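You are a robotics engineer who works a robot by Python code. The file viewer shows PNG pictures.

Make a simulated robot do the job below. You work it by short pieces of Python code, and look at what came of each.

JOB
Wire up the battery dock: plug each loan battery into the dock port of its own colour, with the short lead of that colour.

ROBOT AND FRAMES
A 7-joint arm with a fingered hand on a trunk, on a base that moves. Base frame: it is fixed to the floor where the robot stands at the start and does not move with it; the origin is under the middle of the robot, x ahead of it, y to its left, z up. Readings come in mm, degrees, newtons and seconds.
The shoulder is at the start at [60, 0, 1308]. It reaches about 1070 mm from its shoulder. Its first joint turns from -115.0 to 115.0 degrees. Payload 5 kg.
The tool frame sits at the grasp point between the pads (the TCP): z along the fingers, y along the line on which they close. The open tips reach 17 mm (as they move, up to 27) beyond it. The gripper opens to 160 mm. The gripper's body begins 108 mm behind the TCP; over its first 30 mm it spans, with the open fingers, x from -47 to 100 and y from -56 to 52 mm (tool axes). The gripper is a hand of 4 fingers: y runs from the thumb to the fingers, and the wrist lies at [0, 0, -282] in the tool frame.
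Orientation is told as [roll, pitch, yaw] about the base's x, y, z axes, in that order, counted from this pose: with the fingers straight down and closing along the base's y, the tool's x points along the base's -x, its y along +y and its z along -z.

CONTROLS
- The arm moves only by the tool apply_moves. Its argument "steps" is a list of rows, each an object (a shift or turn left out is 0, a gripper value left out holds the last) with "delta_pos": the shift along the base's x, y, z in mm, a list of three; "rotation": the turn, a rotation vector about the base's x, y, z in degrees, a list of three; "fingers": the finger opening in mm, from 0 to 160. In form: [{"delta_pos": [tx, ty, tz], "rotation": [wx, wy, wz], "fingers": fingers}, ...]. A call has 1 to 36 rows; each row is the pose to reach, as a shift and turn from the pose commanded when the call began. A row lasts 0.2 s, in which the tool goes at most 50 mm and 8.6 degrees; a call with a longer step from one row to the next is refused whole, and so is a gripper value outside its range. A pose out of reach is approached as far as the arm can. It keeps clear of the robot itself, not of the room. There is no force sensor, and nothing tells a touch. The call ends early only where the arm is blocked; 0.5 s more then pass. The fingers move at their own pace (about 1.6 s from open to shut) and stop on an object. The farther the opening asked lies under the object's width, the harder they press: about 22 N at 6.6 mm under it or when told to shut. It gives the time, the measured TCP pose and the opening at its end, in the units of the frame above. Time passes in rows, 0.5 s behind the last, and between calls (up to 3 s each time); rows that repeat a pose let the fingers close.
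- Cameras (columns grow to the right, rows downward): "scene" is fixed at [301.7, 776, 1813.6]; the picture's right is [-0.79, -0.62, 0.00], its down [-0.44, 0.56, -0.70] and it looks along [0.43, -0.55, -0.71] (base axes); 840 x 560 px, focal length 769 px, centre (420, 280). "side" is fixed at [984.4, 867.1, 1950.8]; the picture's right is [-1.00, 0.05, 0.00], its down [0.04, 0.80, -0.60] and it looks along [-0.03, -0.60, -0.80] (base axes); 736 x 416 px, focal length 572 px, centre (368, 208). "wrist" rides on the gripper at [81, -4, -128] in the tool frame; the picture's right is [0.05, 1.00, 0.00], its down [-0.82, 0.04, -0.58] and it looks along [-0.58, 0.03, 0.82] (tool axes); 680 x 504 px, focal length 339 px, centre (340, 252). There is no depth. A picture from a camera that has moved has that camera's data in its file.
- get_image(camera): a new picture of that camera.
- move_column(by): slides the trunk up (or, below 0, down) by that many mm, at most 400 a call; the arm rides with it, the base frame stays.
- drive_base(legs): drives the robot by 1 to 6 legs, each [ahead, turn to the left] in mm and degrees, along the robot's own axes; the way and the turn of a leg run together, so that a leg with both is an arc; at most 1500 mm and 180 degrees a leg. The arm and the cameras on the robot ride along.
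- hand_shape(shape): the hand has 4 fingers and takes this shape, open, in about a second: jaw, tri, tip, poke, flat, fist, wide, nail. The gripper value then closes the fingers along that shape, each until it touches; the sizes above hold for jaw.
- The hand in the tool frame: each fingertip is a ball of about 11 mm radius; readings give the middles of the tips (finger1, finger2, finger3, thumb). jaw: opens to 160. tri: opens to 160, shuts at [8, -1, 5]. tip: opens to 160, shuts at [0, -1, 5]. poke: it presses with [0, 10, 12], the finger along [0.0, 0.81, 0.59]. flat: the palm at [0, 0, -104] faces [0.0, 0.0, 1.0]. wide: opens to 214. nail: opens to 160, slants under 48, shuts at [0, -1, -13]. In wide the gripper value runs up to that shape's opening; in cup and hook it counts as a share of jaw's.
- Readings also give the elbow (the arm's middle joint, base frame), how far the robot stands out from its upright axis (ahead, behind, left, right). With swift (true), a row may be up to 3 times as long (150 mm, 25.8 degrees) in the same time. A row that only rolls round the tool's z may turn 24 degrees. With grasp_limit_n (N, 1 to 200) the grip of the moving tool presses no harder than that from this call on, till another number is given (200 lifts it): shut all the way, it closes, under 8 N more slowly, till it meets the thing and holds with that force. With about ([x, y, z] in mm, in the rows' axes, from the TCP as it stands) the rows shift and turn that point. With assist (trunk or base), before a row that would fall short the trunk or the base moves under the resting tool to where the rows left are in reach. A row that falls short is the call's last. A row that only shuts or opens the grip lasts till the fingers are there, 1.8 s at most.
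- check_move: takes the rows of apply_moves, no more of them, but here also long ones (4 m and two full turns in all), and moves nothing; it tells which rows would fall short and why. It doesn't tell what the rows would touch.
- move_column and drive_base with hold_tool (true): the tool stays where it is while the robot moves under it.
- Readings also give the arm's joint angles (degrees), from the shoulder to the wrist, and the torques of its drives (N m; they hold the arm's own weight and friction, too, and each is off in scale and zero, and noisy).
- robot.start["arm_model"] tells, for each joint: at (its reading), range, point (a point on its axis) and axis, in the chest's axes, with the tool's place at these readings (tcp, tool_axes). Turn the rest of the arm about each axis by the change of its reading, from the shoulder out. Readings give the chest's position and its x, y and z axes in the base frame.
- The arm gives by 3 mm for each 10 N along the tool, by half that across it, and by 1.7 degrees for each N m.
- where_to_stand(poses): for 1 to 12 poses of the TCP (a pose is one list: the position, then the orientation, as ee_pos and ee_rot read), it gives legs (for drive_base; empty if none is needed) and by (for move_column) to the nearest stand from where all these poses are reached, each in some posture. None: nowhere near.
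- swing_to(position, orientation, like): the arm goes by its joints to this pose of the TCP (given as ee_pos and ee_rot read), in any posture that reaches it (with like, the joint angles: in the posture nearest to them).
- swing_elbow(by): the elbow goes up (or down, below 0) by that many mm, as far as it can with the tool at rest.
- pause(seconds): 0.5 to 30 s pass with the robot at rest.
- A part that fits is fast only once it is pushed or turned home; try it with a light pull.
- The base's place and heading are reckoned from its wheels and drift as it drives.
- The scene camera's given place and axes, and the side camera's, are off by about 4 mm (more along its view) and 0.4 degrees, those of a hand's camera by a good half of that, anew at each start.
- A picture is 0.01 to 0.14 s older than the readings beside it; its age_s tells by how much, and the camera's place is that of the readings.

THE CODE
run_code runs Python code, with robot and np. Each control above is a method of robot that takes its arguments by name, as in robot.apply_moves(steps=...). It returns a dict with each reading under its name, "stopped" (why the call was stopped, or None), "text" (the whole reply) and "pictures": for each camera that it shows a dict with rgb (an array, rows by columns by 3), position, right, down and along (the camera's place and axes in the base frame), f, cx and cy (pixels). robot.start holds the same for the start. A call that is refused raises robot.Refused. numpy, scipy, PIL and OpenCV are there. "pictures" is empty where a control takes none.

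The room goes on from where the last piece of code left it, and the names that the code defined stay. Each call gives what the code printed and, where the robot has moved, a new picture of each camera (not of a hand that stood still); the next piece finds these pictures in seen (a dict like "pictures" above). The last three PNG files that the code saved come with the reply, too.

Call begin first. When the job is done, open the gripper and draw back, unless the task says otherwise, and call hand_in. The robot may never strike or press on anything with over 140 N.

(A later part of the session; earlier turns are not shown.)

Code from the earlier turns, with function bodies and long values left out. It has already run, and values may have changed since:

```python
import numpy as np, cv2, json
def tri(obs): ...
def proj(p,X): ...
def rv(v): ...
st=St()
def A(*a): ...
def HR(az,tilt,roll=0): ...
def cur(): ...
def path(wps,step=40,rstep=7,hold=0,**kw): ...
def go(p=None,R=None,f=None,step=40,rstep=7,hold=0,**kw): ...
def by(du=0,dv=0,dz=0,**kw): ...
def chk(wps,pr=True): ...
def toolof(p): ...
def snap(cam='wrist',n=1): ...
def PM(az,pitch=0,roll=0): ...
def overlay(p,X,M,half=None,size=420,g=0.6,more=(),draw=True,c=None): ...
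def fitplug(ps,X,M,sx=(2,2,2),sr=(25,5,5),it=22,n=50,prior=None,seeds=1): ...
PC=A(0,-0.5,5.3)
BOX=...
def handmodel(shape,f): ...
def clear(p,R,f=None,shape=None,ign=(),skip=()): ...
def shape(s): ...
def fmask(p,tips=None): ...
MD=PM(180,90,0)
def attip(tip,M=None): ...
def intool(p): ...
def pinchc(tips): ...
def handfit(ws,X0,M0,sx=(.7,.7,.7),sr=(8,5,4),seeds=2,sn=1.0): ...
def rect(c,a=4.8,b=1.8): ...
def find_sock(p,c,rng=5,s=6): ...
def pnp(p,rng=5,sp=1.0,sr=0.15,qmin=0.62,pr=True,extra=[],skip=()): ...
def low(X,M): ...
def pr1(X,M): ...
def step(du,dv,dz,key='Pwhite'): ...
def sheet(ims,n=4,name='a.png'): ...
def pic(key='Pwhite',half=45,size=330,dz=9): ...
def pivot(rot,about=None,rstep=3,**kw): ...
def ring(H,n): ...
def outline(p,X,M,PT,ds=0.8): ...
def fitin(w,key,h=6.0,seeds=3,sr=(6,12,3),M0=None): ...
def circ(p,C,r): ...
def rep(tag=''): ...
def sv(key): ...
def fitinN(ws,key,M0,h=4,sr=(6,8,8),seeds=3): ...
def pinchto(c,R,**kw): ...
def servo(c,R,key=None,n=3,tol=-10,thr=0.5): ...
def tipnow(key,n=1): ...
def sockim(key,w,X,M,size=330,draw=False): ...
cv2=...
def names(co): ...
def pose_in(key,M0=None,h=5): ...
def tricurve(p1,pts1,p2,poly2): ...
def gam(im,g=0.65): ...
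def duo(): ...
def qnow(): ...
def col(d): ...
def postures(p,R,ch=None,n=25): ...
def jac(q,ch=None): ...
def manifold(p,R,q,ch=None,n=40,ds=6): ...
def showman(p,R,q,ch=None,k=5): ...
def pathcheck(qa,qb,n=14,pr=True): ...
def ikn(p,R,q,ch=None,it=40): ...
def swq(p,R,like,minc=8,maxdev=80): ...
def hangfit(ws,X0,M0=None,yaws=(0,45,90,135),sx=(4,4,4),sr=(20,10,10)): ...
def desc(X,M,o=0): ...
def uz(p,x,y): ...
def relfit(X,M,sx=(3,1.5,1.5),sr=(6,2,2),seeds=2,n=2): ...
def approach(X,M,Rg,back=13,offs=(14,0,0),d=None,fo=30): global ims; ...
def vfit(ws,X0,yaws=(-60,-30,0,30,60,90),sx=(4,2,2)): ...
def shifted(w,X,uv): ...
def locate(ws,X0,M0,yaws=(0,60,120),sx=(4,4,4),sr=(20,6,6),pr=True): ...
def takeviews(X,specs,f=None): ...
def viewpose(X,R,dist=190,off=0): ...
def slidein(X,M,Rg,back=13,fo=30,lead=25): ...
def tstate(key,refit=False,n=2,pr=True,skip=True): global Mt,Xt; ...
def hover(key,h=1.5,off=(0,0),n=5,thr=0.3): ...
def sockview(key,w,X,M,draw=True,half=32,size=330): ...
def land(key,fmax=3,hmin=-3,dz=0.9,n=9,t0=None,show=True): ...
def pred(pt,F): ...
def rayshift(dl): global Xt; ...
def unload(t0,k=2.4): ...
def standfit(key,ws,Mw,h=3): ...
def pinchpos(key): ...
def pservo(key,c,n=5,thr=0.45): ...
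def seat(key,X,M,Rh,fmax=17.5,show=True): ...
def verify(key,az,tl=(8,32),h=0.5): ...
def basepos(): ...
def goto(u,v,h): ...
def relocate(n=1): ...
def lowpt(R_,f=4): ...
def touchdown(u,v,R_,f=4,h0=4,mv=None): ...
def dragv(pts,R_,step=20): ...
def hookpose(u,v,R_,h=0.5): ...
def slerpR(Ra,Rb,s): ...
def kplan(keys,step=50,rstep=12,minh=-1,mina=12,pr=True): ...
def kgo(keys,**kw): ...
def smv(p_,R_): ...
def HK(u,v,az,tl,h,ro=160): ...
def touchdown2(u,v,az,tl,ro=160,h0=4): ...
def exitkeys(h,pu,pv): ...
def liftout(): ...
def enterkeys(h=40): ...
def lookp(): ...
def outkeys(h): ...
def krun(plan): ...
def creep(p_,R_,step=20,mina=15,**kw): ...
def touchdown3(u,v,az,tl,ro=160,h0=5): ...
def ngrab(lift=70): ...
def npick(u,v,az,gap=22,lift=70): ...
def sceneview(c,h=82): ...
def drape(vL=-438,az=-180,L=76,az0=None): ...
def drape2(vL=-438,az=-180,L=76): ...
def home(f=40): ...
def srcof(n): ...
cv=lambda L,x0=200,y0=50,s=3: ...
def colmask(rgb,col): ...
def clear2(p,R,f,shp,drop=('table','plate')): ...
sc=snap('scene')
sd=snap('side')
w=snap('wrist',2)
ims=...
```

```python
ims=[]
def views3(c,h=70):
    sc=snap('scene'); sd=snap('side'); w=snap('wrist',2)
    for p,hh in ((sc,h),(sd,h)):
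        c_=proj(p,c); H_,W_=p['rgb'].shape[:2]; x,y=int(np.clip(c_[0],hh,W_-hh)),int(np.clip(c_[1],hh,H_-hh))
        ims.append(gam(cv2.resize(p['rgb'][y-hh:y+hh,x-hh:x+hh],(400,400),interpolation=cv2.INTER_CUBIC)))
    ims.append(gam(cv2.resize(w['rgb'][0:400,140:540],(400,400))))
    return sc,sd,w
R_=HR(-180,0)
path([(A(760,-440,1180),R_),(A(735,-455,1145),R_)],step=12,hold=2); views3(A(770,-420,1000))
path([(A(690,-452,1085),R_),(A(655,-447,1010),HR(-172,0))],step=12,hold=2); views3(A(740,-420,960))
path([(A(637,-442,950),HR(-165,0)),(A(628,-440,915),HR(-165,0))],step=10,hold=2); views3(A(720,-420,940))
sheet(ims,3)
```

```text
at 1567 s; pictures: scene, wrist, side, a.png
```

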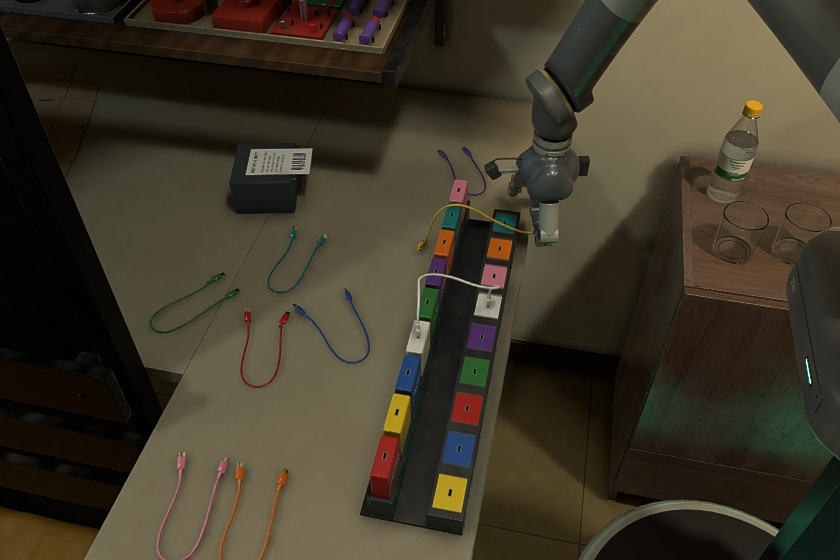

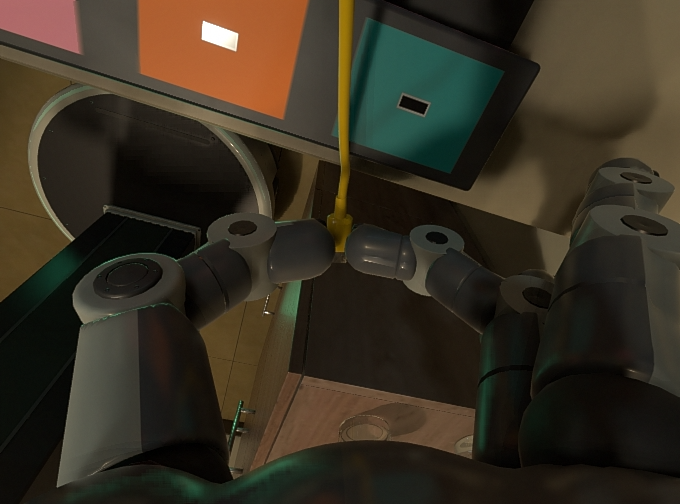

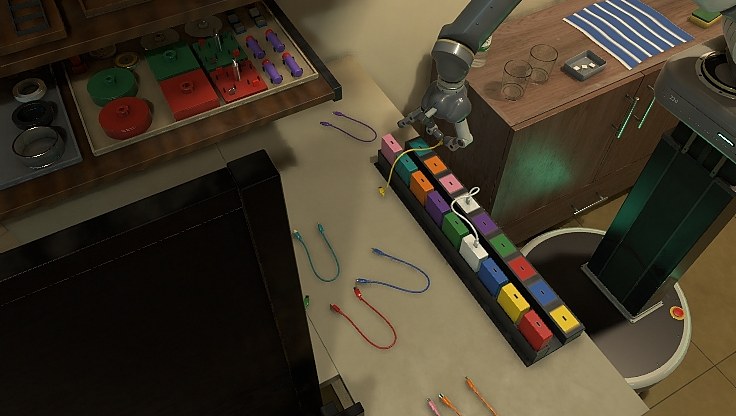

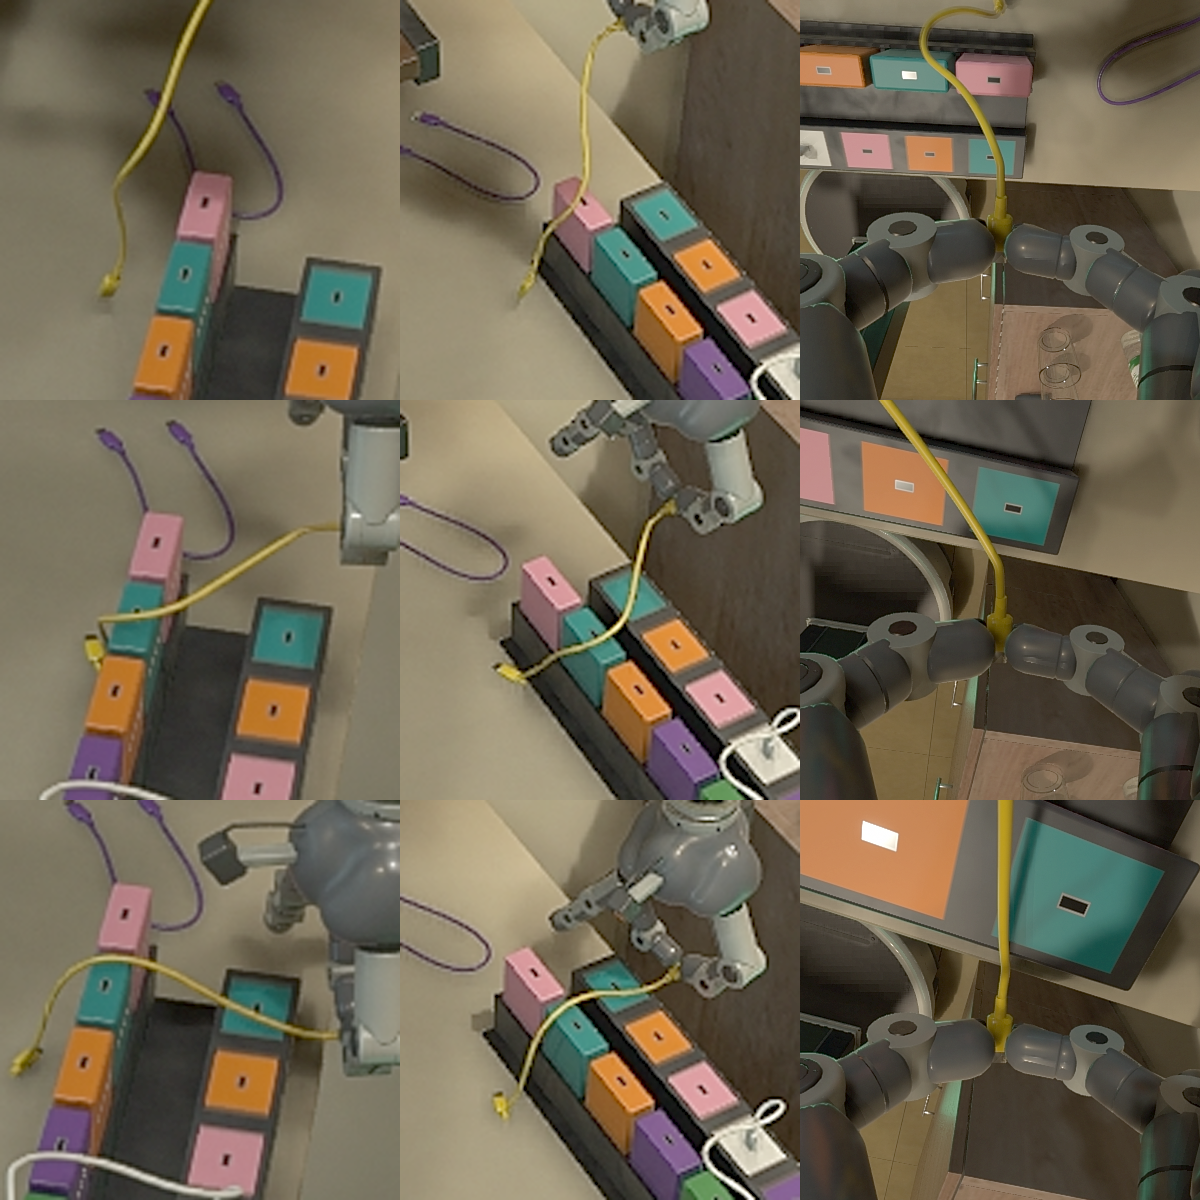

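```python
ims=[]
go(f=24,hold=5,tol=-10); views3(A(720,-420,940))
by(-12,-3,45,step=15,hold=2); views3(A(720,-420,940))
sheet(ims,3)
```

```text
at 1572 s; pictures: scene, wrist, side, a.png
```

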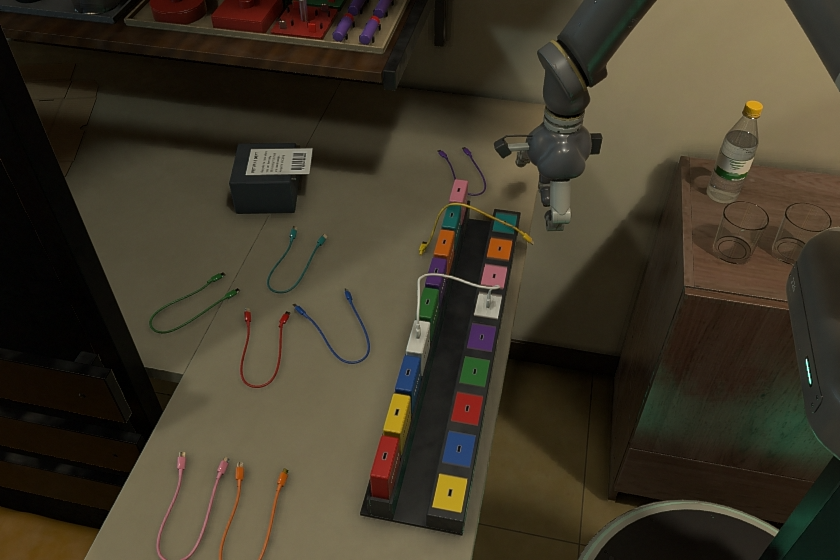

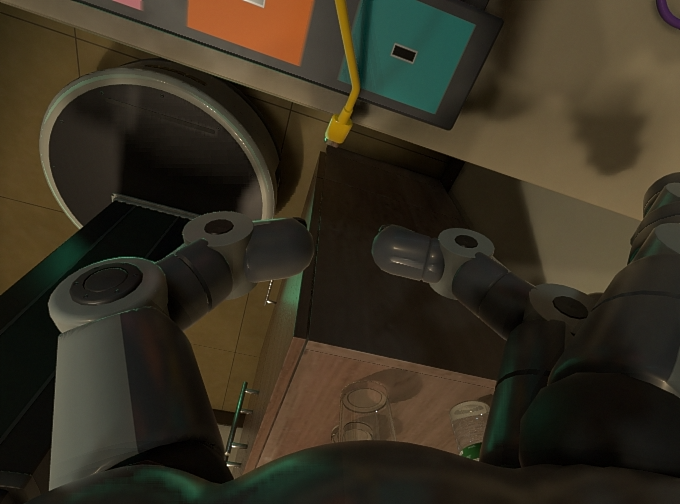

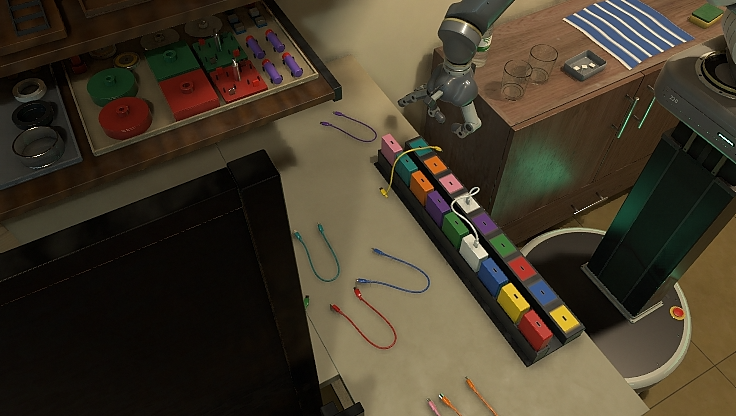

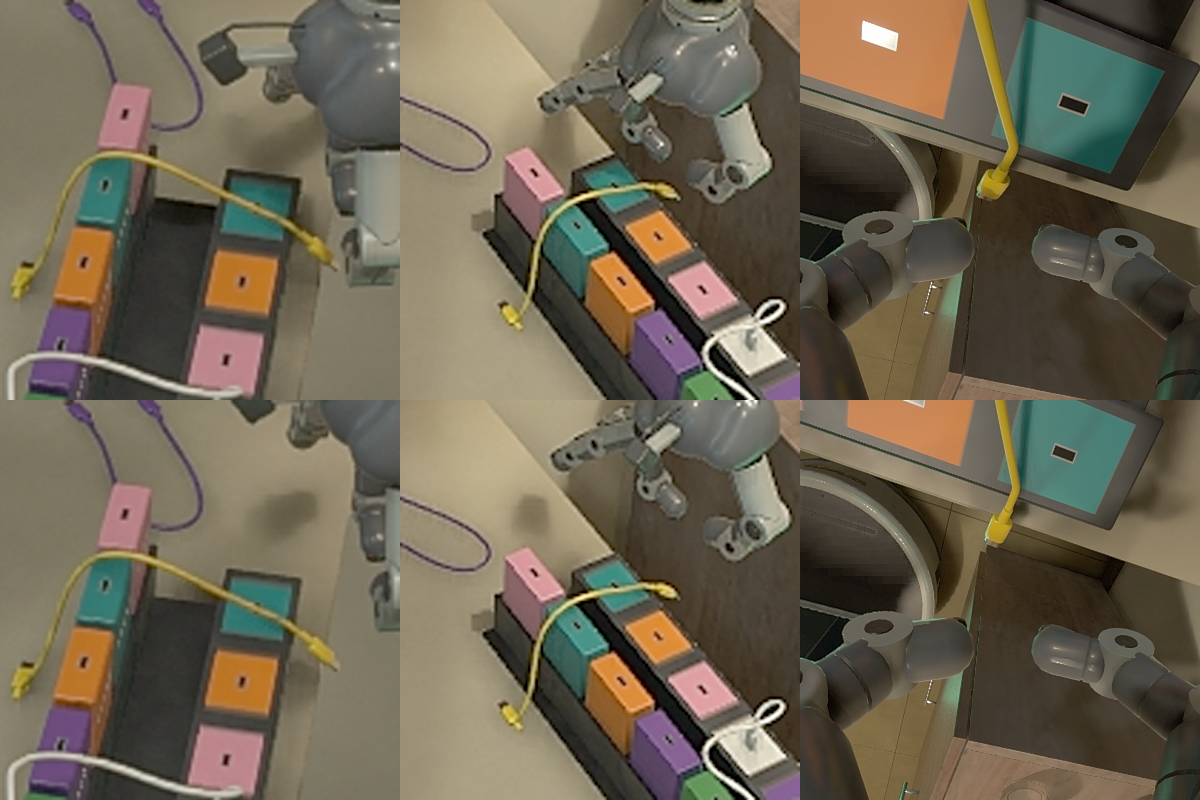

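```python
ims=[]
sc=snap('scene'); sd=snap('side'); w=snap('wrist',2)
X0,e=tri([(sc,528,238),(sd,439,148),(w,338,131)]); print(X0,e)
go(A(630,-400,1060),HR(-165,0)); go(A(640,-330,1100),HR(-90,0)); shape('tip'); go(A(630,-370,1060),HR(0,0),f=50)
ws=[]
for az,tl,d in [(0,-10,200),(30,10,190),(-25,15,190)]:
    R_=HR(az,tl); p_=viewpose(X0,R_,d,off=8); print(np.round(p_),clear(p_,R_,50))
    if chk([(p_,R_)]): go(p_,R_,hold=3); ws.append(pnp(snap('wrist',2)))
for w in ws: ims.append(overlay(w,X0,MD,size=400,draw=False,half=45))
sheet(ims,3)
```

```text
[ 644.14 -428.85  906.62] [0.69, 0.79, 0.3]
[ 656. -429.  961.] (22.8, 'f2nail', 'bar')
every row is in reach
Traceback (most recent call last):
  File "code215", line 8, in <module>
    if chk([(p_,R_)]): go(p_,R_,hold=3); ws.append(pnp(snap('wrist',2)))
                       ~~^^^^^^^^^^^^^^
RuntimeError: would touch (-0.5, 'f3', 'archW') at row 0 [ 639. -390. 1027.]
at 1579 s; pictures: scene, wrist, side
```

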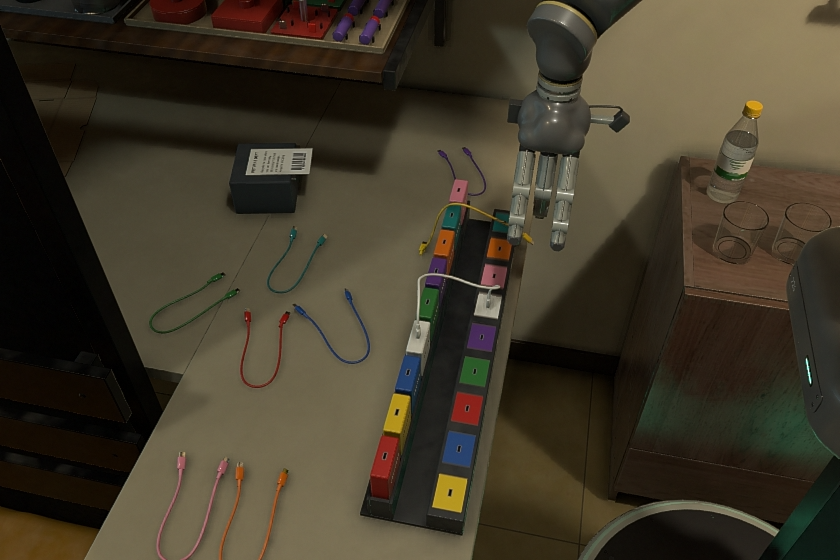

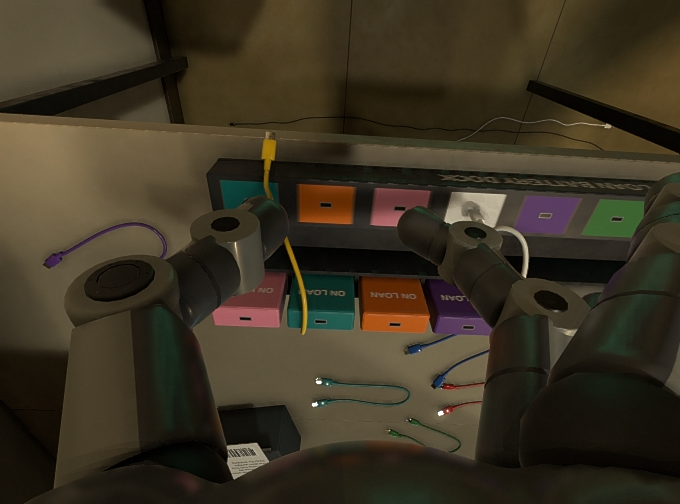

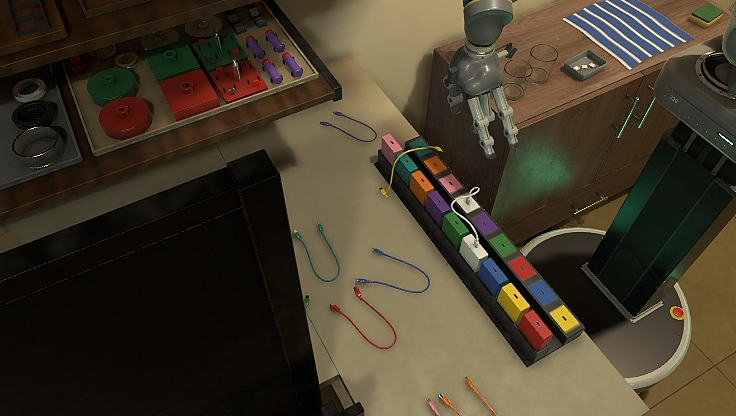

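```python
ims=[]
go(A(630,-425,1050),HR(0,0))
ws=[]
for az,tl,d in [(0,-10,200),(30,15,190),(-25,25,190)]:
    R_=HR(az,tl); p_=viewpose(X0,R_,d,off=8); print(np.round(p_),clear(p_,R_,50))
    if clear(p_,R_,50)[0]>5 and chk([(p_,R_)]): go(p_,R_,hold=3); ws.append(pnp(snap('wrist',2)))
for w in ws: ims.append(overlay(w,X0,MD,size=400,draw=False,half=45))
sheet(ims,3)
```

```text
[ 656. -429.  961.] (22.8, 'f2nail', 'bar')
every row is in reach
pnp [ 1.32 -0.1  -0.43 -0.15 -0.09  0.13] n 3 good 3 med 0.06
[ 639. -432.  953.] (15.5, 'thnail', 'bar')
every row is in reach
pnp [-1.19 -1.29 -1.26 -0.1  -0.32  0.06] n 3 good 3 med 0.16
[ 631. -423.  951.] (17.6, 'f2nail', 'bar')
every row is in reach
pnp [-0.86  0.53 -1.31 -0.02  0.11  0.07] n 2 good 2 med 0.01
at 1586 s; pictures: scene, wrist, side, a.png
```

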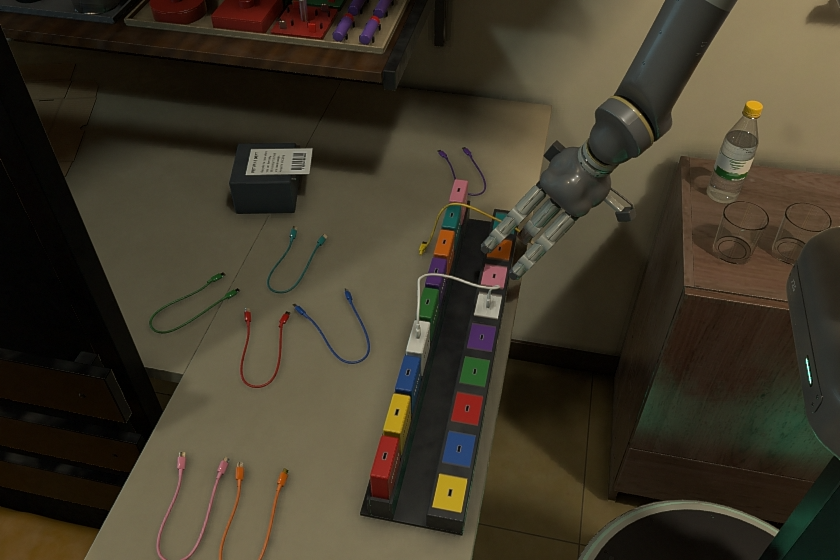

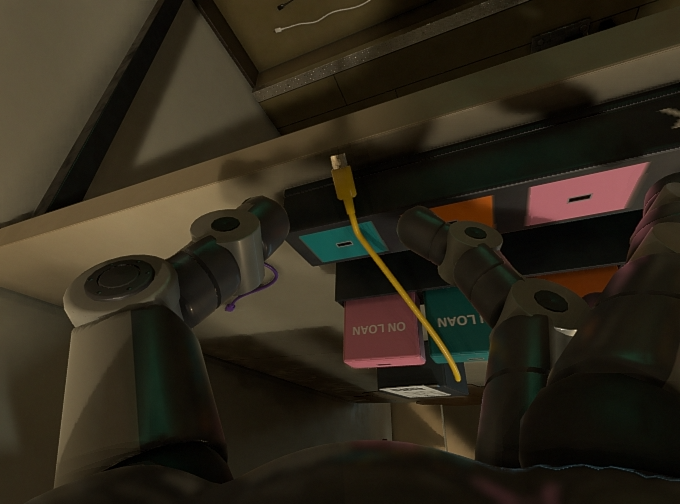

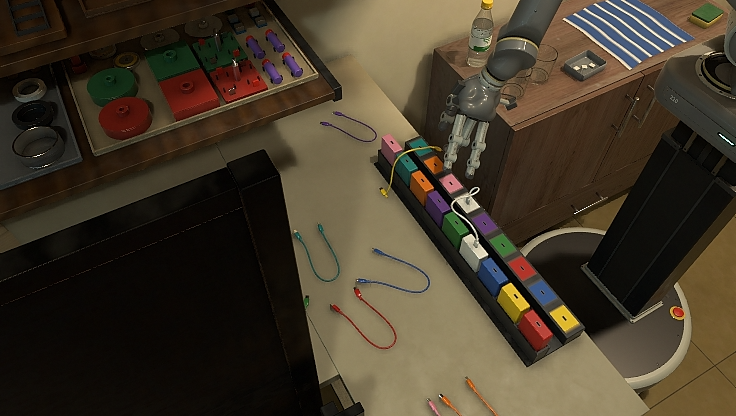

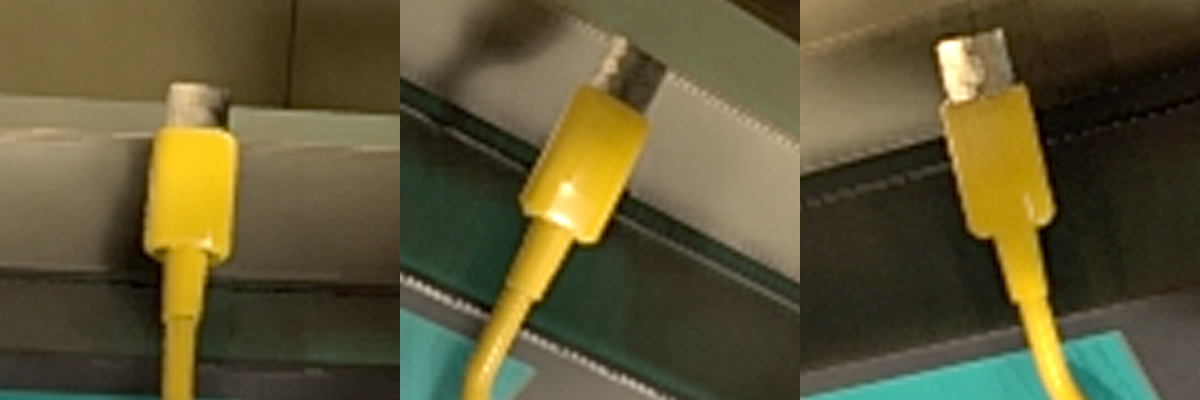

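```python
for w in ws: w['mask']=None
res=fitplug(ws,X0+A(-6,0,-5),PM(175,35,0),sx=(2,2,2),sr=(15,8,8),seeds=3)
for s,X,M in res: print(round(s,2),np.round(X,1),np.round(M[:,0],2),np.round(M[:,1],2))
s,X,M=max(res,key=lambda r:r[0])
sheet([overlay(w,X,M,size=400,half=45) for w in ws],3)
def gR(M,th,psi=0,rho=0,camside=None):
    # hand for a width pinch; th = angle between plug axis and fingers (tip toward the camera side), psi yaw about plug axis
    M=M@rv([psi,0,0]); a=M[:,0]; n=M[:,2]
    if n@camside<0: n=-n
    t=np.radians(th); z=np.cos(t)*a-np.sin(t)*n; x=np.sin(t)*a+np.cos(t)*n
    R_=np.c_[x,np.cross(z,x),z]
    return R_@rv([rho,0,0])
for th in (10,15,20,25,30,35,40):
    for psi in (-10,0,10):
        R_=gR(M,th,psi,0,A(-1,0,1)); c=X-M[:,0]*13
        print(th,psi,clear(c-R_@PC,R_,24,'tip'),clear(c-R_@PC,R_,9,'tip'))
```

```text
0.71 [ 639.5 -429.6  899.9] [-0.78  0.04 -0.63] [-0.17 -0.97  0.15]
0.71 [ 639.4 -429.2  900.1] [-0.78  0.06 -0.63] [-0.29 -0.92  0.27]
0.71 [ 639.5 -429.2  900.1] [-0.77  0.06 -0.64] [-0.31 -0.91  0.29]
10 -10 (-26.4, 'f3', 'bar') (-26.4, 'f3', 'bar')
10 0 (-15.6, 'f3', 'bar') (-15.6, 'f3', 'bar')
10 10 (-21.7, 'f1', 'bar') (-21.7, 'f1', 'bar')
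15 -10 (-23.3, 'f3', 'bar') (-23.3, 'f3', 'bar')
15 0 (-15.3, 'f3', 'bar') (-15.3, 'f3', 'bar')
15 10 (-18.7, 'f1', 'bar') (-18.7, 'f1', 'bar')
20 -10 (-20.1, 'f3', 'bar') (-20.1, 'f3', 'bar')
20 0 (-15.2, 'f3', 'bar') (-15.2, 'f3', 'bar')
20 10 (-17.5, 'f2', 'bar') (-16.3, 'f3', 'plate')
25 -10 (-17.0, 'f3', 'bar') (-17.0, 'f3', 'bar')
25 0 (-15.4, 'f3', 'bar') (-15.4, 'f3', 'bar')
25 10 (-16.2, 'f2', 'bar') (-16.0, 'f1', 'bar')
30 -10 (-13.9, 'f3', 'bar') (-13.9, 'f3', 'bar')
30 0 (-15.9, 'f3', 'bar') (-15.9, 'f3', 'bar')
30 10 (-14.9, 'f2', 'bar') (-13.1, 'f2', 'bar')
35 -10 (-10.9, 'f3', 'bar') (-10.9, 'f3', 'bar')
35 0 (-16.7, 'f3', 'bar') (-16.7, 'f3', 'bar')
35 10 (-13.4, 'f2', 'bar') (-11.7, 'f2', 'bar')
40 -10 (-7.9, 'f3', 'bar') (-7.9, 'f3', 'bar')
40 0 (-17.7, 'f3', 'bar') (-17.7, 'f3', 'bar')
40 10 (-12.0, 'f2', 'bar') (-10.2, 'f2', 'bar')
at 1586 s; pictures: a.png
```

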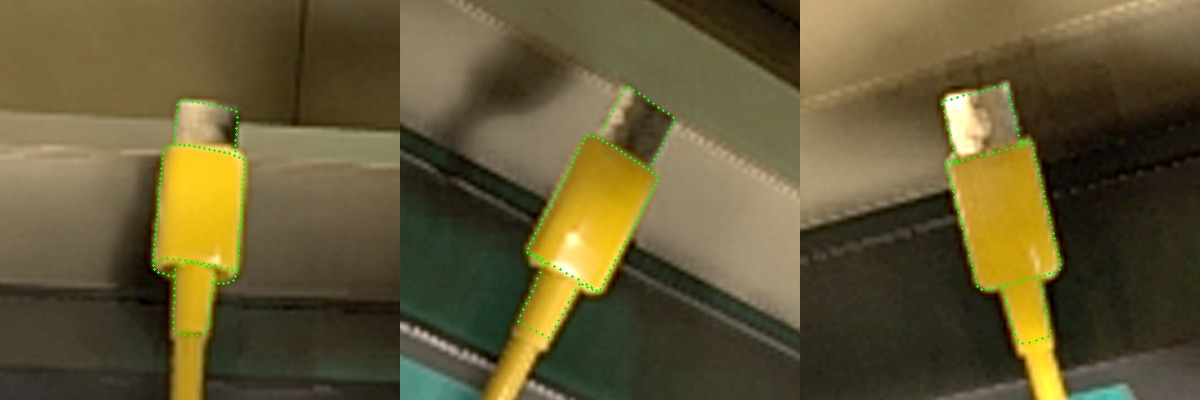

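```python
def boxd(P,b):
    lo=np.array(b[0::2],float); hi=np.array(b[1::2],float); d=np.maximum(lo-P,P-hi)
    return np.linalg.norm(np.maximum(d,0),axis=-1)+np.minimum(d.max(-1),0)
_hm={}
def clear3(p,R,f,shp='tip',sq=False,drop=()):
    if (shp,f) not in _hm: _hm[(shp,f)]=handmodel(shp,f)
    P_,nm=_hm[(shp,f)][0],np.array(_hm[(shp,f)][1])
    k=np.array([sq or not n.endswith('s') for n in nm]); W=p+P_[k,:3]@R.T; r=P_[k,3]; nm=nm[k]; best=(1e9,)
    for b,v in BOX.items():
        if b in drop: continue
        d=boxd(W,v)-r; i=d.argmin()
        if d[i]<best[0]: best=(round(float(d[i]),1),str(nm[i]),b)
    return best
M=res[1][2]; X=res[1][1]
out=[]
for th in (20,25,30,35,40,45):
    row=[]
    for psi in (-15,-10,-5,0):
        for rho in (-15,-10,0,10,15):
            R_=gR(M,th,psi,rho,A(-1,0,1)); c=X-M[:,0]*12
            row.append((min(clear3(c-R_@PC,R_,20),clear3(c-R_@PC,R_,10)),psi,rho))
    row.sort(key=lambda r:-r[0][0]); print(th,row[:3]); print('    ',[r for r in row if abs(r[1])<=10 and abs(r[2])<=10][:1])
```

```text
20 [((-5.1, 'f2', 'bar'), -15, -15), ((-7.4, 'f2', 'bar'), -10, -15), ((-8.6, 'f3', 'bar'), -15, -10)]
     [((-9.3, 'f2', 'bar'), -10, -10)]
25 [((-3.6, 'f2', 'bar'), -15, -15), ((-5.0, 'f2', 'bar'), -15, -10), ((-6.3, 'f2', 'bar'), -10, -15)]
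     [((-7.8, 'f2', 'bar'), -10, -10)]
30 [((-2.1, 'f2', 'bar'), -15, -15), ((-3.5, 'f2', 'bar'), -15, -10), ((-4.9, 'f2', 'bar'), -10, -15)]
     [((-7.7, 'f3', 'bar'), -10, -10)]
35 [((-1.0, 'f2', 'bar'), -15, -15), ((-2.0, 'f2', 'bar'), -15, -10), ((-3.4, 'f2', 'bar'), -10, -15)]
     [((-5.2, 'f3', 'bar'), -10, -10)]
40 [((0.1, 'f2', 'bar'), -15, -15), ((-0.6, 'f2', 'bar'), -15, -10), ((-1.9, 'f2', 'bar'), -10, -15)]
     [((-3.3, 'f2', 'bar'), -10, -10)]
45 [((1.2, 'f2', 'bar'), -15, -15), ((0.9, 'f2', 'bar'), -15, -10), ((-0.4, 'f2', 'bar'), -10, -15)]
     [((-1.9, 'f2', 'bar'), -10, -10)]
at 1586 s; pictures: none, as the robot has not moved
```

```python
for back in (10,11,12):
  for th in (48,55,60):
    row=[]
    for psi in (-15,-10,-5,0):
        for rho in (-15,-10,-5,0,10):
            R_=gR(M,th,psi,rho,A(-1,0,1)); c=X-M[:,0]*back
            row.append((min(clear3(c-R_@PC,R_,20),clear3(c-R_@PC,R_,10)),psi,rho,np.round(R_[:,1]@M[:,1],3)))
    row.sort(key=lambda r:-r[0][0]); print(back,th,row[:1],[r for r in row if abs(r[1])<=10 and abs(r[2])<=10][:1])
res=[]
for rl in (-20,0,20):
    res+=fitplug(ws,X,M@rv([rl,0,0]),sx=(.5,.5,.5),sr=(6,2,2),seeds=2)
for s,X_,M_ in res: print(round(s,3),np.round(X_,1),np.round(M_[:,0],2),np.round(M_[:,1],2))
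```

```text
10 48 [((3.4, 'f2', 'bar'), -15, -15, np.float64(-0.883))] [((0.2, 'f2', 'bar'), -10, -10, np.float64(-0.947))]
10 55 [((4.9, 'f2', 'bar'), -15, -15, np.float64(-0.878))] [((2.3, 'f2', 'bar'), -10, -10, np.float64(-0.945))]
10 60 [((5.8, 'f2', 'bar'), -15, -15, np.float64(-0.875))] [((3.8, 'f2', 'bar'), -10, -10, np.float64(-0.944))]
11 48 [((2.6, 'f2', 'bar'), -15, -15, np.float64(-0.883))] [((-0.4, 'f2', 'bar'), -10, -10, np.float64(-0.947))]
11 55 [((4.1, 'f2', 'bar'), -15, -15, np.float64(-0.878))] [((1.6, 'f2', 'bar'), -10, -10, np.float64(-0.945))]
11 60 [((5.1, 'f2', 'bar'), -15, -15, np.float64(-0.875))] [((3.1, 'f2', 'bar'), -10, -10, np.float64(-0.944))]
12 48 [((1.9, 'f2', 'bar'), -15, -15, np.float64(-0.883))] [((-1.0, 'f2', 'bar'), -10, -10, np.float64(-0.947))]
12 55 [((3.4, 'f2', 'bar'), -15, -15, np.float64(-0.878))] [((1.0, 'f2', 'bar'), -10, -10, np.float64(-0.945))]
12 60 [((4.3, 'f2', 'bar'), -15, -15, np.float64(-0.875))] [((2.5, 'f2', 'bar'), -10, -10, np.float64(-0.944))]
0.704 [ 639.3 -429.3  900.3] [-0.79  0.05 -0.61] [-0.28 -0.91  0.29]
0.704 [ 639.2 -429.3  900.4] [-0.79  0.05 -0.61] [-0.29 -0.91  0.3 ]
0.705 [ 639.5 -429.3  899.9] [-0.78  0.05 -0.62] [-0.36 -0.86  0.37]
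0.705 [ 639.5 -429.3  899.9] [-0.78  0.05 -0.62] [-0.36 -0.86  0.37]
0.705 [ 639.5 -429.3  899.8] [-0.78  0.05 -0.62] [-0.36 -0.86  0.38]
0.705 [ 639.5 -429.3  899.9] [-0.78  0.05 -0.62] [-0.36 -0.85  0.38]
at 1586 s; pictures: none, as the robot has not moved
```

```python
ims=[]
X,M=res[1][1],res[1][2]
Rg=gR(M,55,-12,-10,A(-1,0,1)); c=X-M[:,0]*11; print(np.round(Rg,2),clear3(c-Rg@PC,Rg,18))
go(A(635,-430,965),Rg,f=18,tol=2)
pinchto(c-Rg[:,2]*22,Rg,hold=2,tol=-3)
w=pnp(snap('wrist',2)); tp,tR=toolof(w); e=tp-cur()[0]; print('tool-cmd',e)
pinchto(c-e,Rg,hold=3,step=8,tol=-10)
w=pnp(snap('wrist',2)); tp,tR=toolof(w); print('pinch err',tR.T@(c-(tp+tR@PC)))
ims.append(overlay(w,X,M,size=500,half=45)); sheet(ims,2)
```

```text
[[-0.98  0.17  0.05]
 [ 0.17  0.99  0.02]
 [-0.05  0.03 -1.  ]] (1.6, 'f2', 'bar')
pnp [-0.23 -0.65 -0.16 -0.09  0.02  0.03] n 2 good 2 med 0.02
tool-cmd [-0.28  0.4   0.  ]
pnp [-0.35  0.04 -0.39  0.01  0.04 -0.  ] n 1 good 1 med 0.01
pinch err [-0.79 -0.87 -0.56]
at 1590 s; pictures: scene, wrist, side, a.png
```

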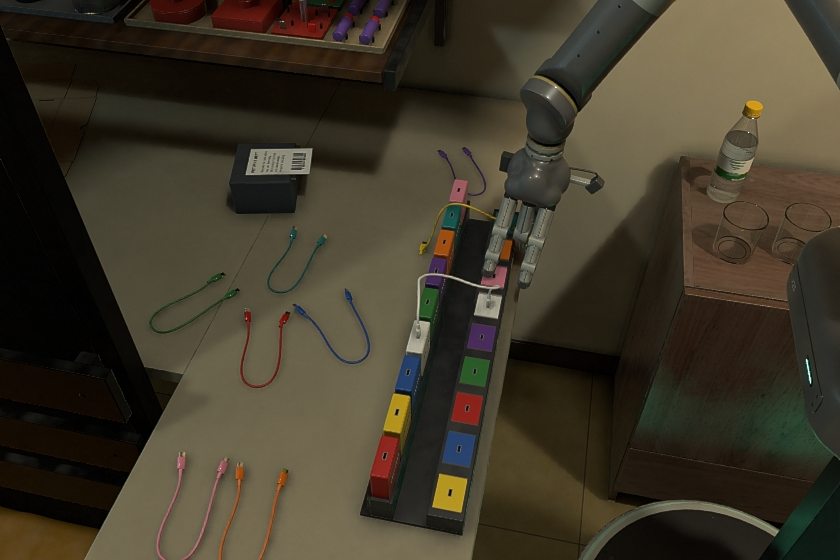

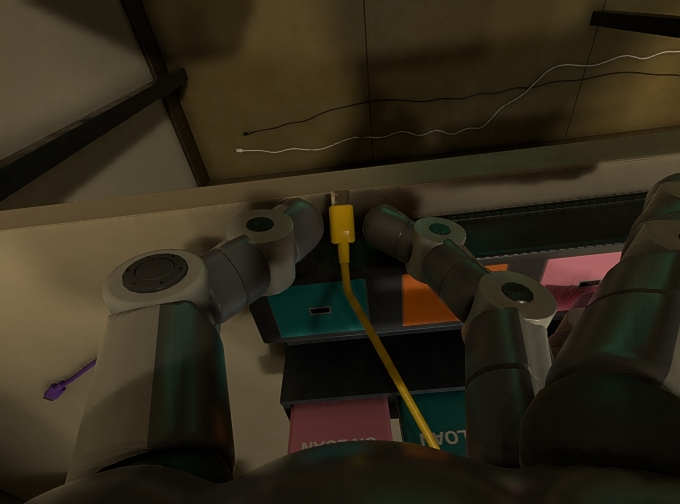

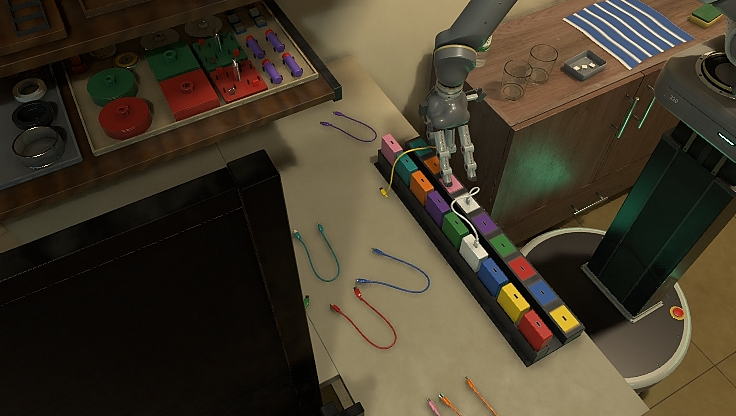

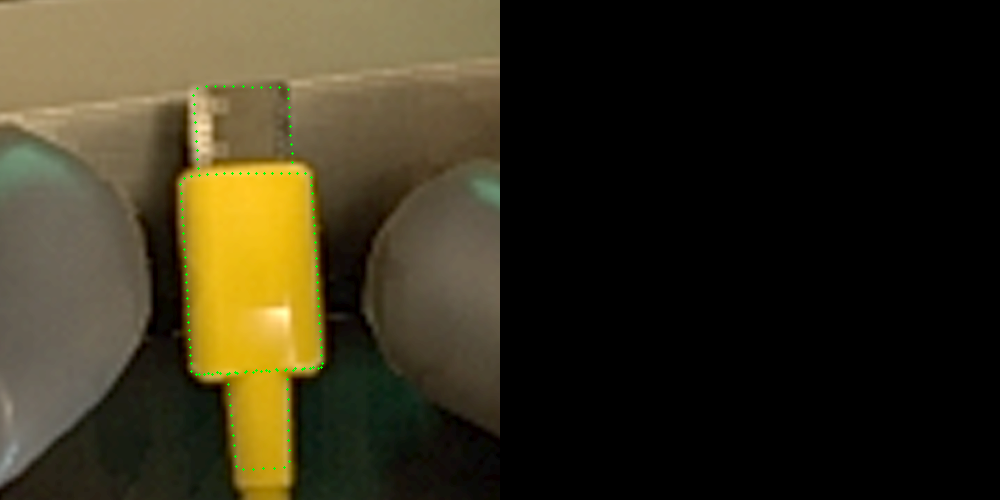

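```python
ims=[]
d=tR@A(-0.8,0,-0.5)-M[:,0]*2.0
p_,R_=cur(); go(p_+d,R_,f=15,hold=2,tol=-10)
w=snap('wrist',2); ims.append(overlay(w,X,M,size=400,half=45))
go(f=0,hold=5,tol=-20,grasp_limit_n=4); print(st.r['finger_gap'],st.r['fingertips'])
w=snap('wrist',2); ims.append(overlay(w,X,M,size=400,half=45))
by(-8,0,25,step=10,hold=1,tol=-20); go(f=0,hold=3,tol=-10,grasp_limit_n=8); print(st.r['finger_gap'],st.r['fingertips'])
w=snap('wrist',2); fmask(w)
Xt,Mt=Rg.T@(X-(c-Rg@PC)),Rg.T@M
Xt=PC+Mt[:,0]*13
fits,pc=handfit([w],Xt,Mt@rv([12,0,0]),seeds=3)
for s,Xa,Ma in fits: print(round(s,2),np.round(Xa,1),np.round(Ma[:,0],2),np.round(Ma[:,1],2),'pinch in plug',np.round(Ma.T@(pc-Xa),1))
s,Xt,Mt=fits[0]; ims.append(overlay(intool(w),Xt,Mt,size=400,half=45))
sheet(ims,3)
```

```text
12.4 [[29.9, 106.2, -0.9], [0.5, 13.4, 4.8], [-29.7, 116.2, -7.4], [0.2, -18.2, 3.0]]
10.3 [[29.9, 107.0, -1.8], [0.1, 13.0, 5.3], [-29.7, 114.0, -5.1], [0.2, -18.4, 3.9]]
0.61 [11.1 -2.7 11.9] [ 0.82 -0.1   0.56] [ 0.44 -0.53 -0.73] pinch in plug [-13.2  -0.4   0.1]
0.61 [11.2 -2.9 11.8] [ 0.82 -0.09  0.56] [ 0.41 -0.59 -0.69] pinch in plug [-13.3  -0.6   0.2]
0.61 [10.9 -2.7 12.2] [ 0.82 -0.09  0.56] [ 0.44 -0.53 -0.73] pinch in plug [-13.3  -0.1   0.3]
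at 1594 s; pictures: scene, wrist, side, a.png
```

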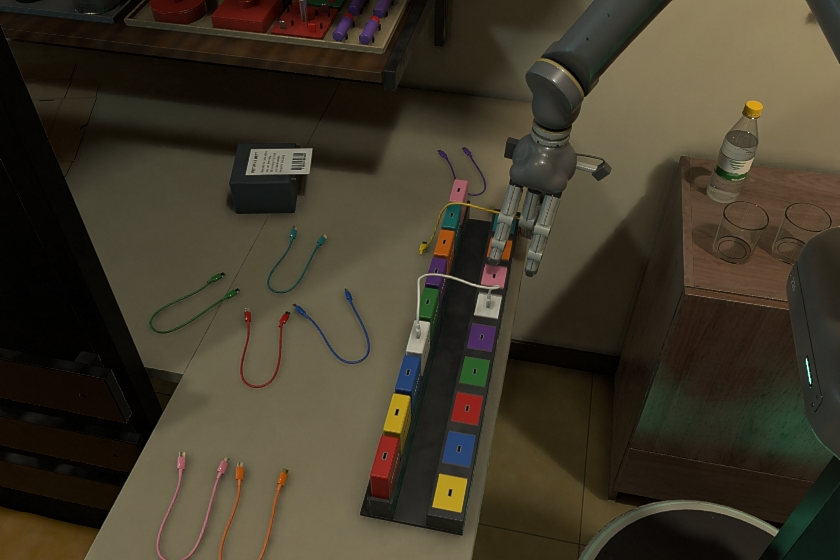

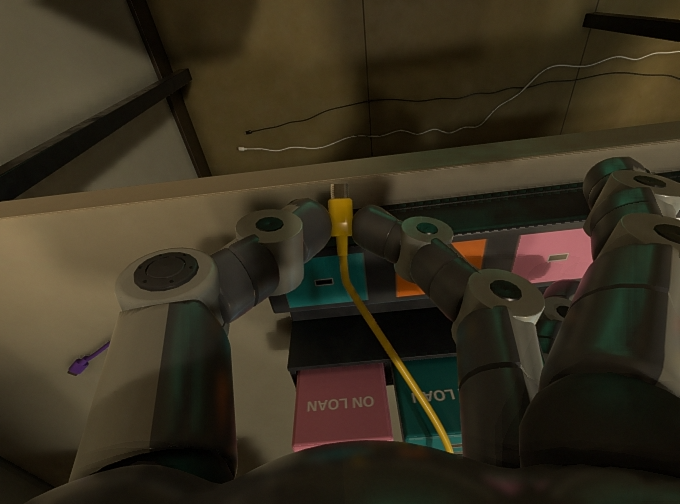

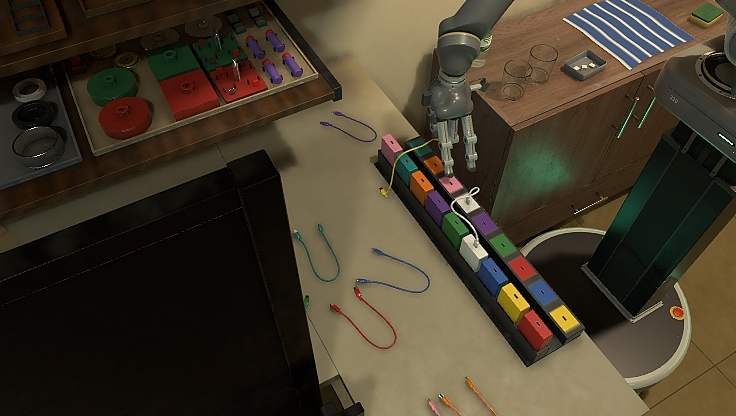

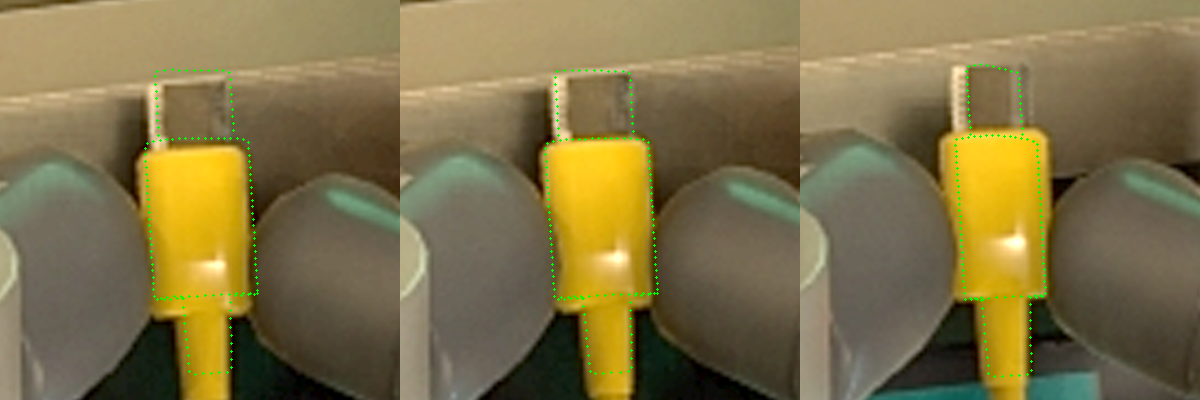

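```python
def Mth(th,thick=False):
    t=np.radians(th); a=A(np.sin(t),0,np.cos(t)); y=A(0,1,0); M=np.c_[a,y,np.cross(a,y)]
    return M@rv([90,0,0]) if thick else M
def hfit(ws,th0,back=13,thick=False,sroll=6,seeds=3,X0=None,M0=None,sth=8,pr=True):
    qs=[intool(w) for w in ws]; pc=np.mean([pinchc(w['tips']) for w in ws],0); pc=A(pc[0],pc[1],0.5*pc[2]+2.4)
    M0=Mth(th0,thick) if M0 is None else M0; X0=pc+M0[:,0]*back if X0 is None else X0
    def prior(X,M):
        d=pc-X; d=d-M[:,0]*(d@M[:,0]); d[1]=0
        rl=np.degrees(np.arcsin(np.clip(M[1,1] if thick else M[1,2],-1,1)))
        return 0.004*(d@d)+0.004*(rl/sroll)**2
    fits=sorted(fitplug(qs,X0,M0,sx=(.7,.7,.7),sr=(4,sth*0.6,3) if not thick else (4,3,sth*0.6),prior=prior,seeds=seeds),key=lambda r:-r[0])
    if pr:
        for s,Xa,Ma in fits: print('  hfit %.3f th %.1f side %.1f roll %.1f'%(s,np.degrees(np.arctan2(Ma[0,0],Ma[2,0])),np.degrees(np.arcsin(Ma[1,0])),np.degrees(np.arcsin(Ma[1,1] if thick else Ma[1,2]))),'pinch in plug',np.round(Ma.T@(pc-Xa),1),'tip',np.round(Xa+7.3*Ma[:,0],1))
    return fits[0][1],fits[0][2]
ims=[]
R_=HR(-5,0)
path([(A(650,-425,1000),R_),(A(690,-410,1100),R_),(A(730,-390,1200),R_),(A(740,-380,1300),R_)],step=15,hold=2); print(st.r['finger_gap'])
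views3(A(780,-380,1080),110)
w=snap('wrist',3); fmask(w); Xt,Mt=hfit([w],55); ims.append(overlay(intool(w),Xt,Mt,size=400,half=45))
sheet(ims,4)
hm=handmodel('tip',10); P_,nm_=hm[0],np.array(hm[1])
for n in ('f2nail','thnail'): print(n,P_[nm_==n])
for n in ('f2','th'): print(n,np.round(P_[nm_==n][:4],1))
```

```text
10.2
  hfit 0.593 th 63.7 side -2.7 roll 0.0 pinch in plug [-13.5   0.6  -0.3] tip [18.6 -2.9 14.2]
  hfit 0.576 th 55.8 side -2.9 roll -0.4 pinch in plug [-13.3   0.6   0.4] tip [17.3 -3.  16. ]
  hfit 0.575 th 55.8 side -2.8 roll -0.0 pinch in plug [-13.3   0.6   0.2] tip [17.2 -2.9 16.1]
f2nail [[-5. 14. 21.  1.]
 [ 5. 14. 21.  1.]]
thnail [[ -5.  -17.   20.5   1. ]
 [  5.  -17.   20.5   1. ]]
f2 [[  0.   15.3   6.   10.5]
 [  0.   22.7  -0.3  10.8]
 [  0.   30.1  -6.7  11. ]
 [  0.   37.6 -13.   11.3]]
th [[  0.  -17.8   4.4  12.5]
 [  0.  -21.6  -3.6  12.8]
 [  0.  -25.4 -11.7  13. ]
 [  0.  -29.2 -19.7  13.3]]
at 1601 s; pictures: scene, wrist, side, a.png
```

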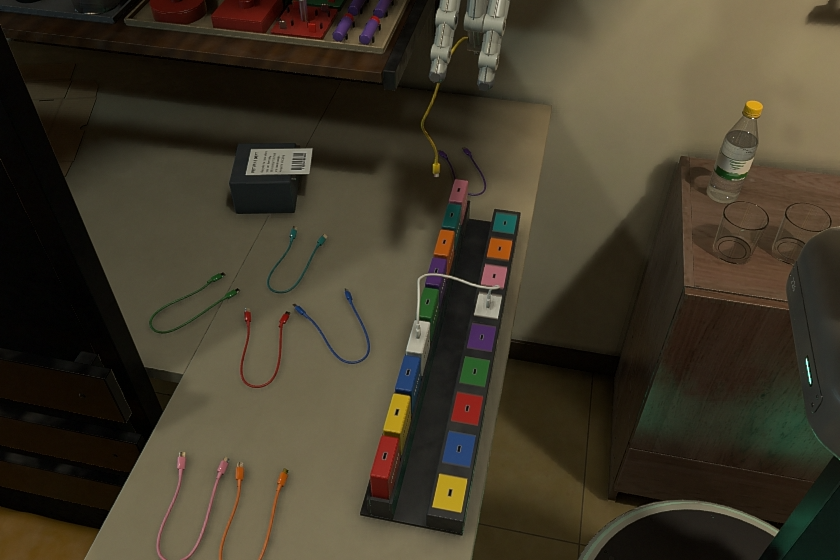

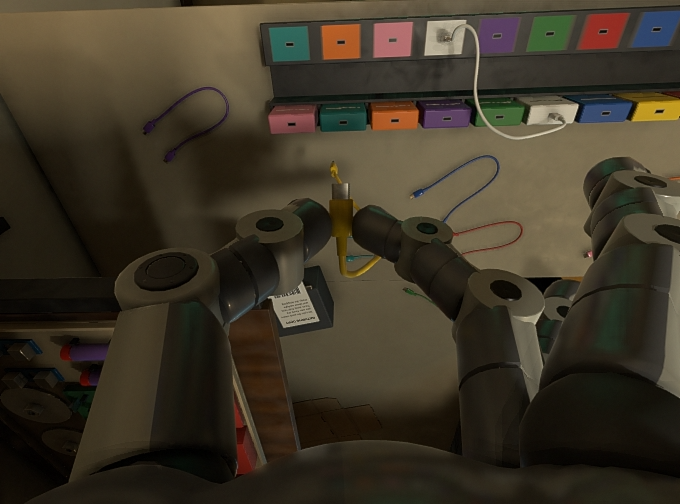

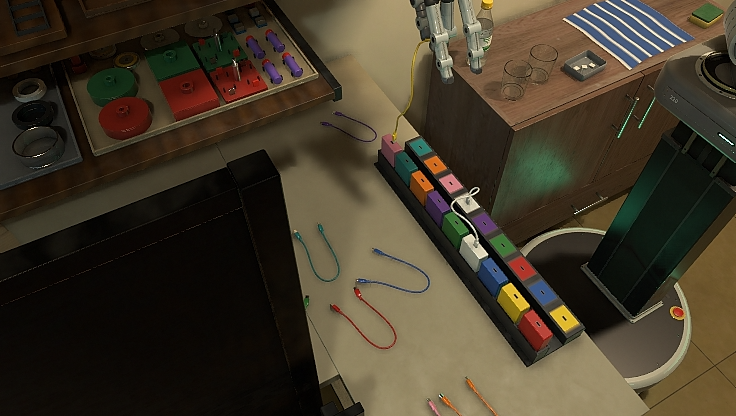

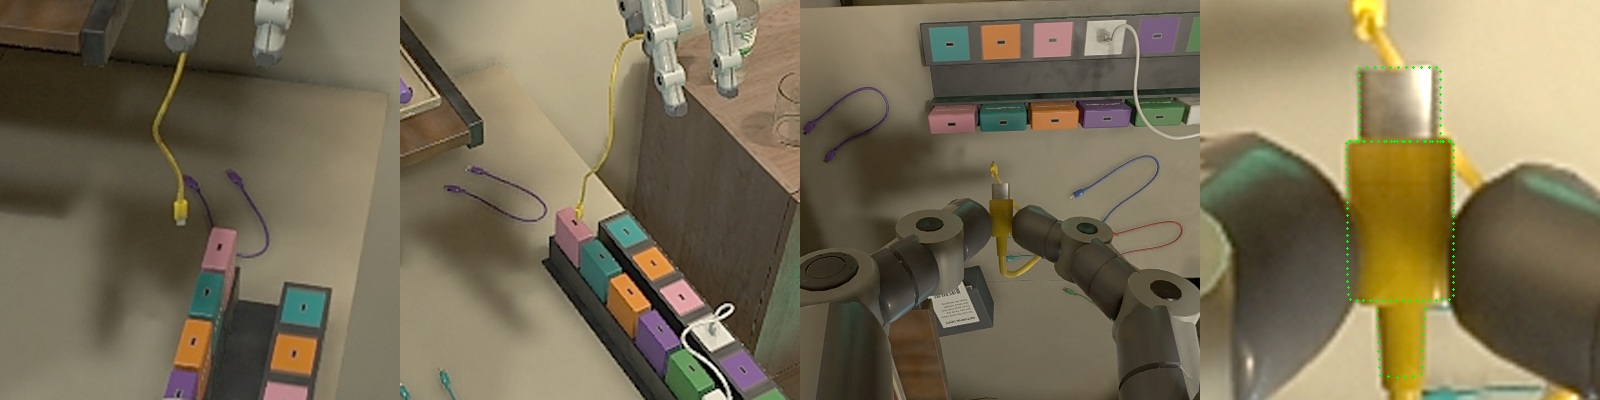

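```python
ims=[]
go(f=0,hold=2,tol=-10,grasp_limit_n=12)
path([(A(790,-300,1300),HR(0,0)),(A(810,-50,1280),HR(0,0)),(A(800,130,1230),HR(0,10))],step=22)
path([(A(790,140,1120),HR(0,25)),(A(760,125,1030),HR(0,40))],step=15,hold=2)
print(st.r['finger_gap'],st.r['fingertips'])
views3(A(790,130,980),90)
w=snap('wrist',3); fmask(w); Xt,Mt=hfit([w],66); ims.append(overlay(intool(w),Xt,Mt,size=400,half=45))
sheet(ims,4)
for tl in (48,40,20,5):
    R_=HR(0,tl); c=A(714.5,100,917.4+14.5); print(tl,clear3(c-R_@PC,R_,10,sq=True),clear3(c+A(14,0,0)-R_@PC,R_,10,sq=True))
```

```text
8.9 [[29.6, 97.0, 4.5], [-0.3, 13.5, 4.8], [-30.3, 97.6, 3.4], [-0.3, -17.3, 4.1]]
  hfit 0.636 th 63.9 side -1.6 roll -3.9 pinch in plug [-13.8   1.5  -0.3] tip [18.5 -2.6 14.1]
  hfit 0.636 th 64.2 side -1.5 roll -3.9 pinch in plug [-13.8   1.5  -0.3] tip [18.6 -2.6 14. ]
  hfit 0.636 th 63.7 side -1.6 roll -0.1 pinch in plug [-13.8   1.5  -0.1] tip [18.5 -2.7 14.1]
48 (2.8, 'th', 'bar') (8.5, 'f2nail', 'holder')
40 (2.9, 'th', 'bar') (9.6, 'f2nail', 'holder')
20 (2.5, 'thnail', 'bar') (10.2, 'th', 'bar')
5 (-1.7, 'thnail', 'bar') (10.4, 'th', 'bar')
at 1612 s; pictures: scene, wrist, side, a.png
```

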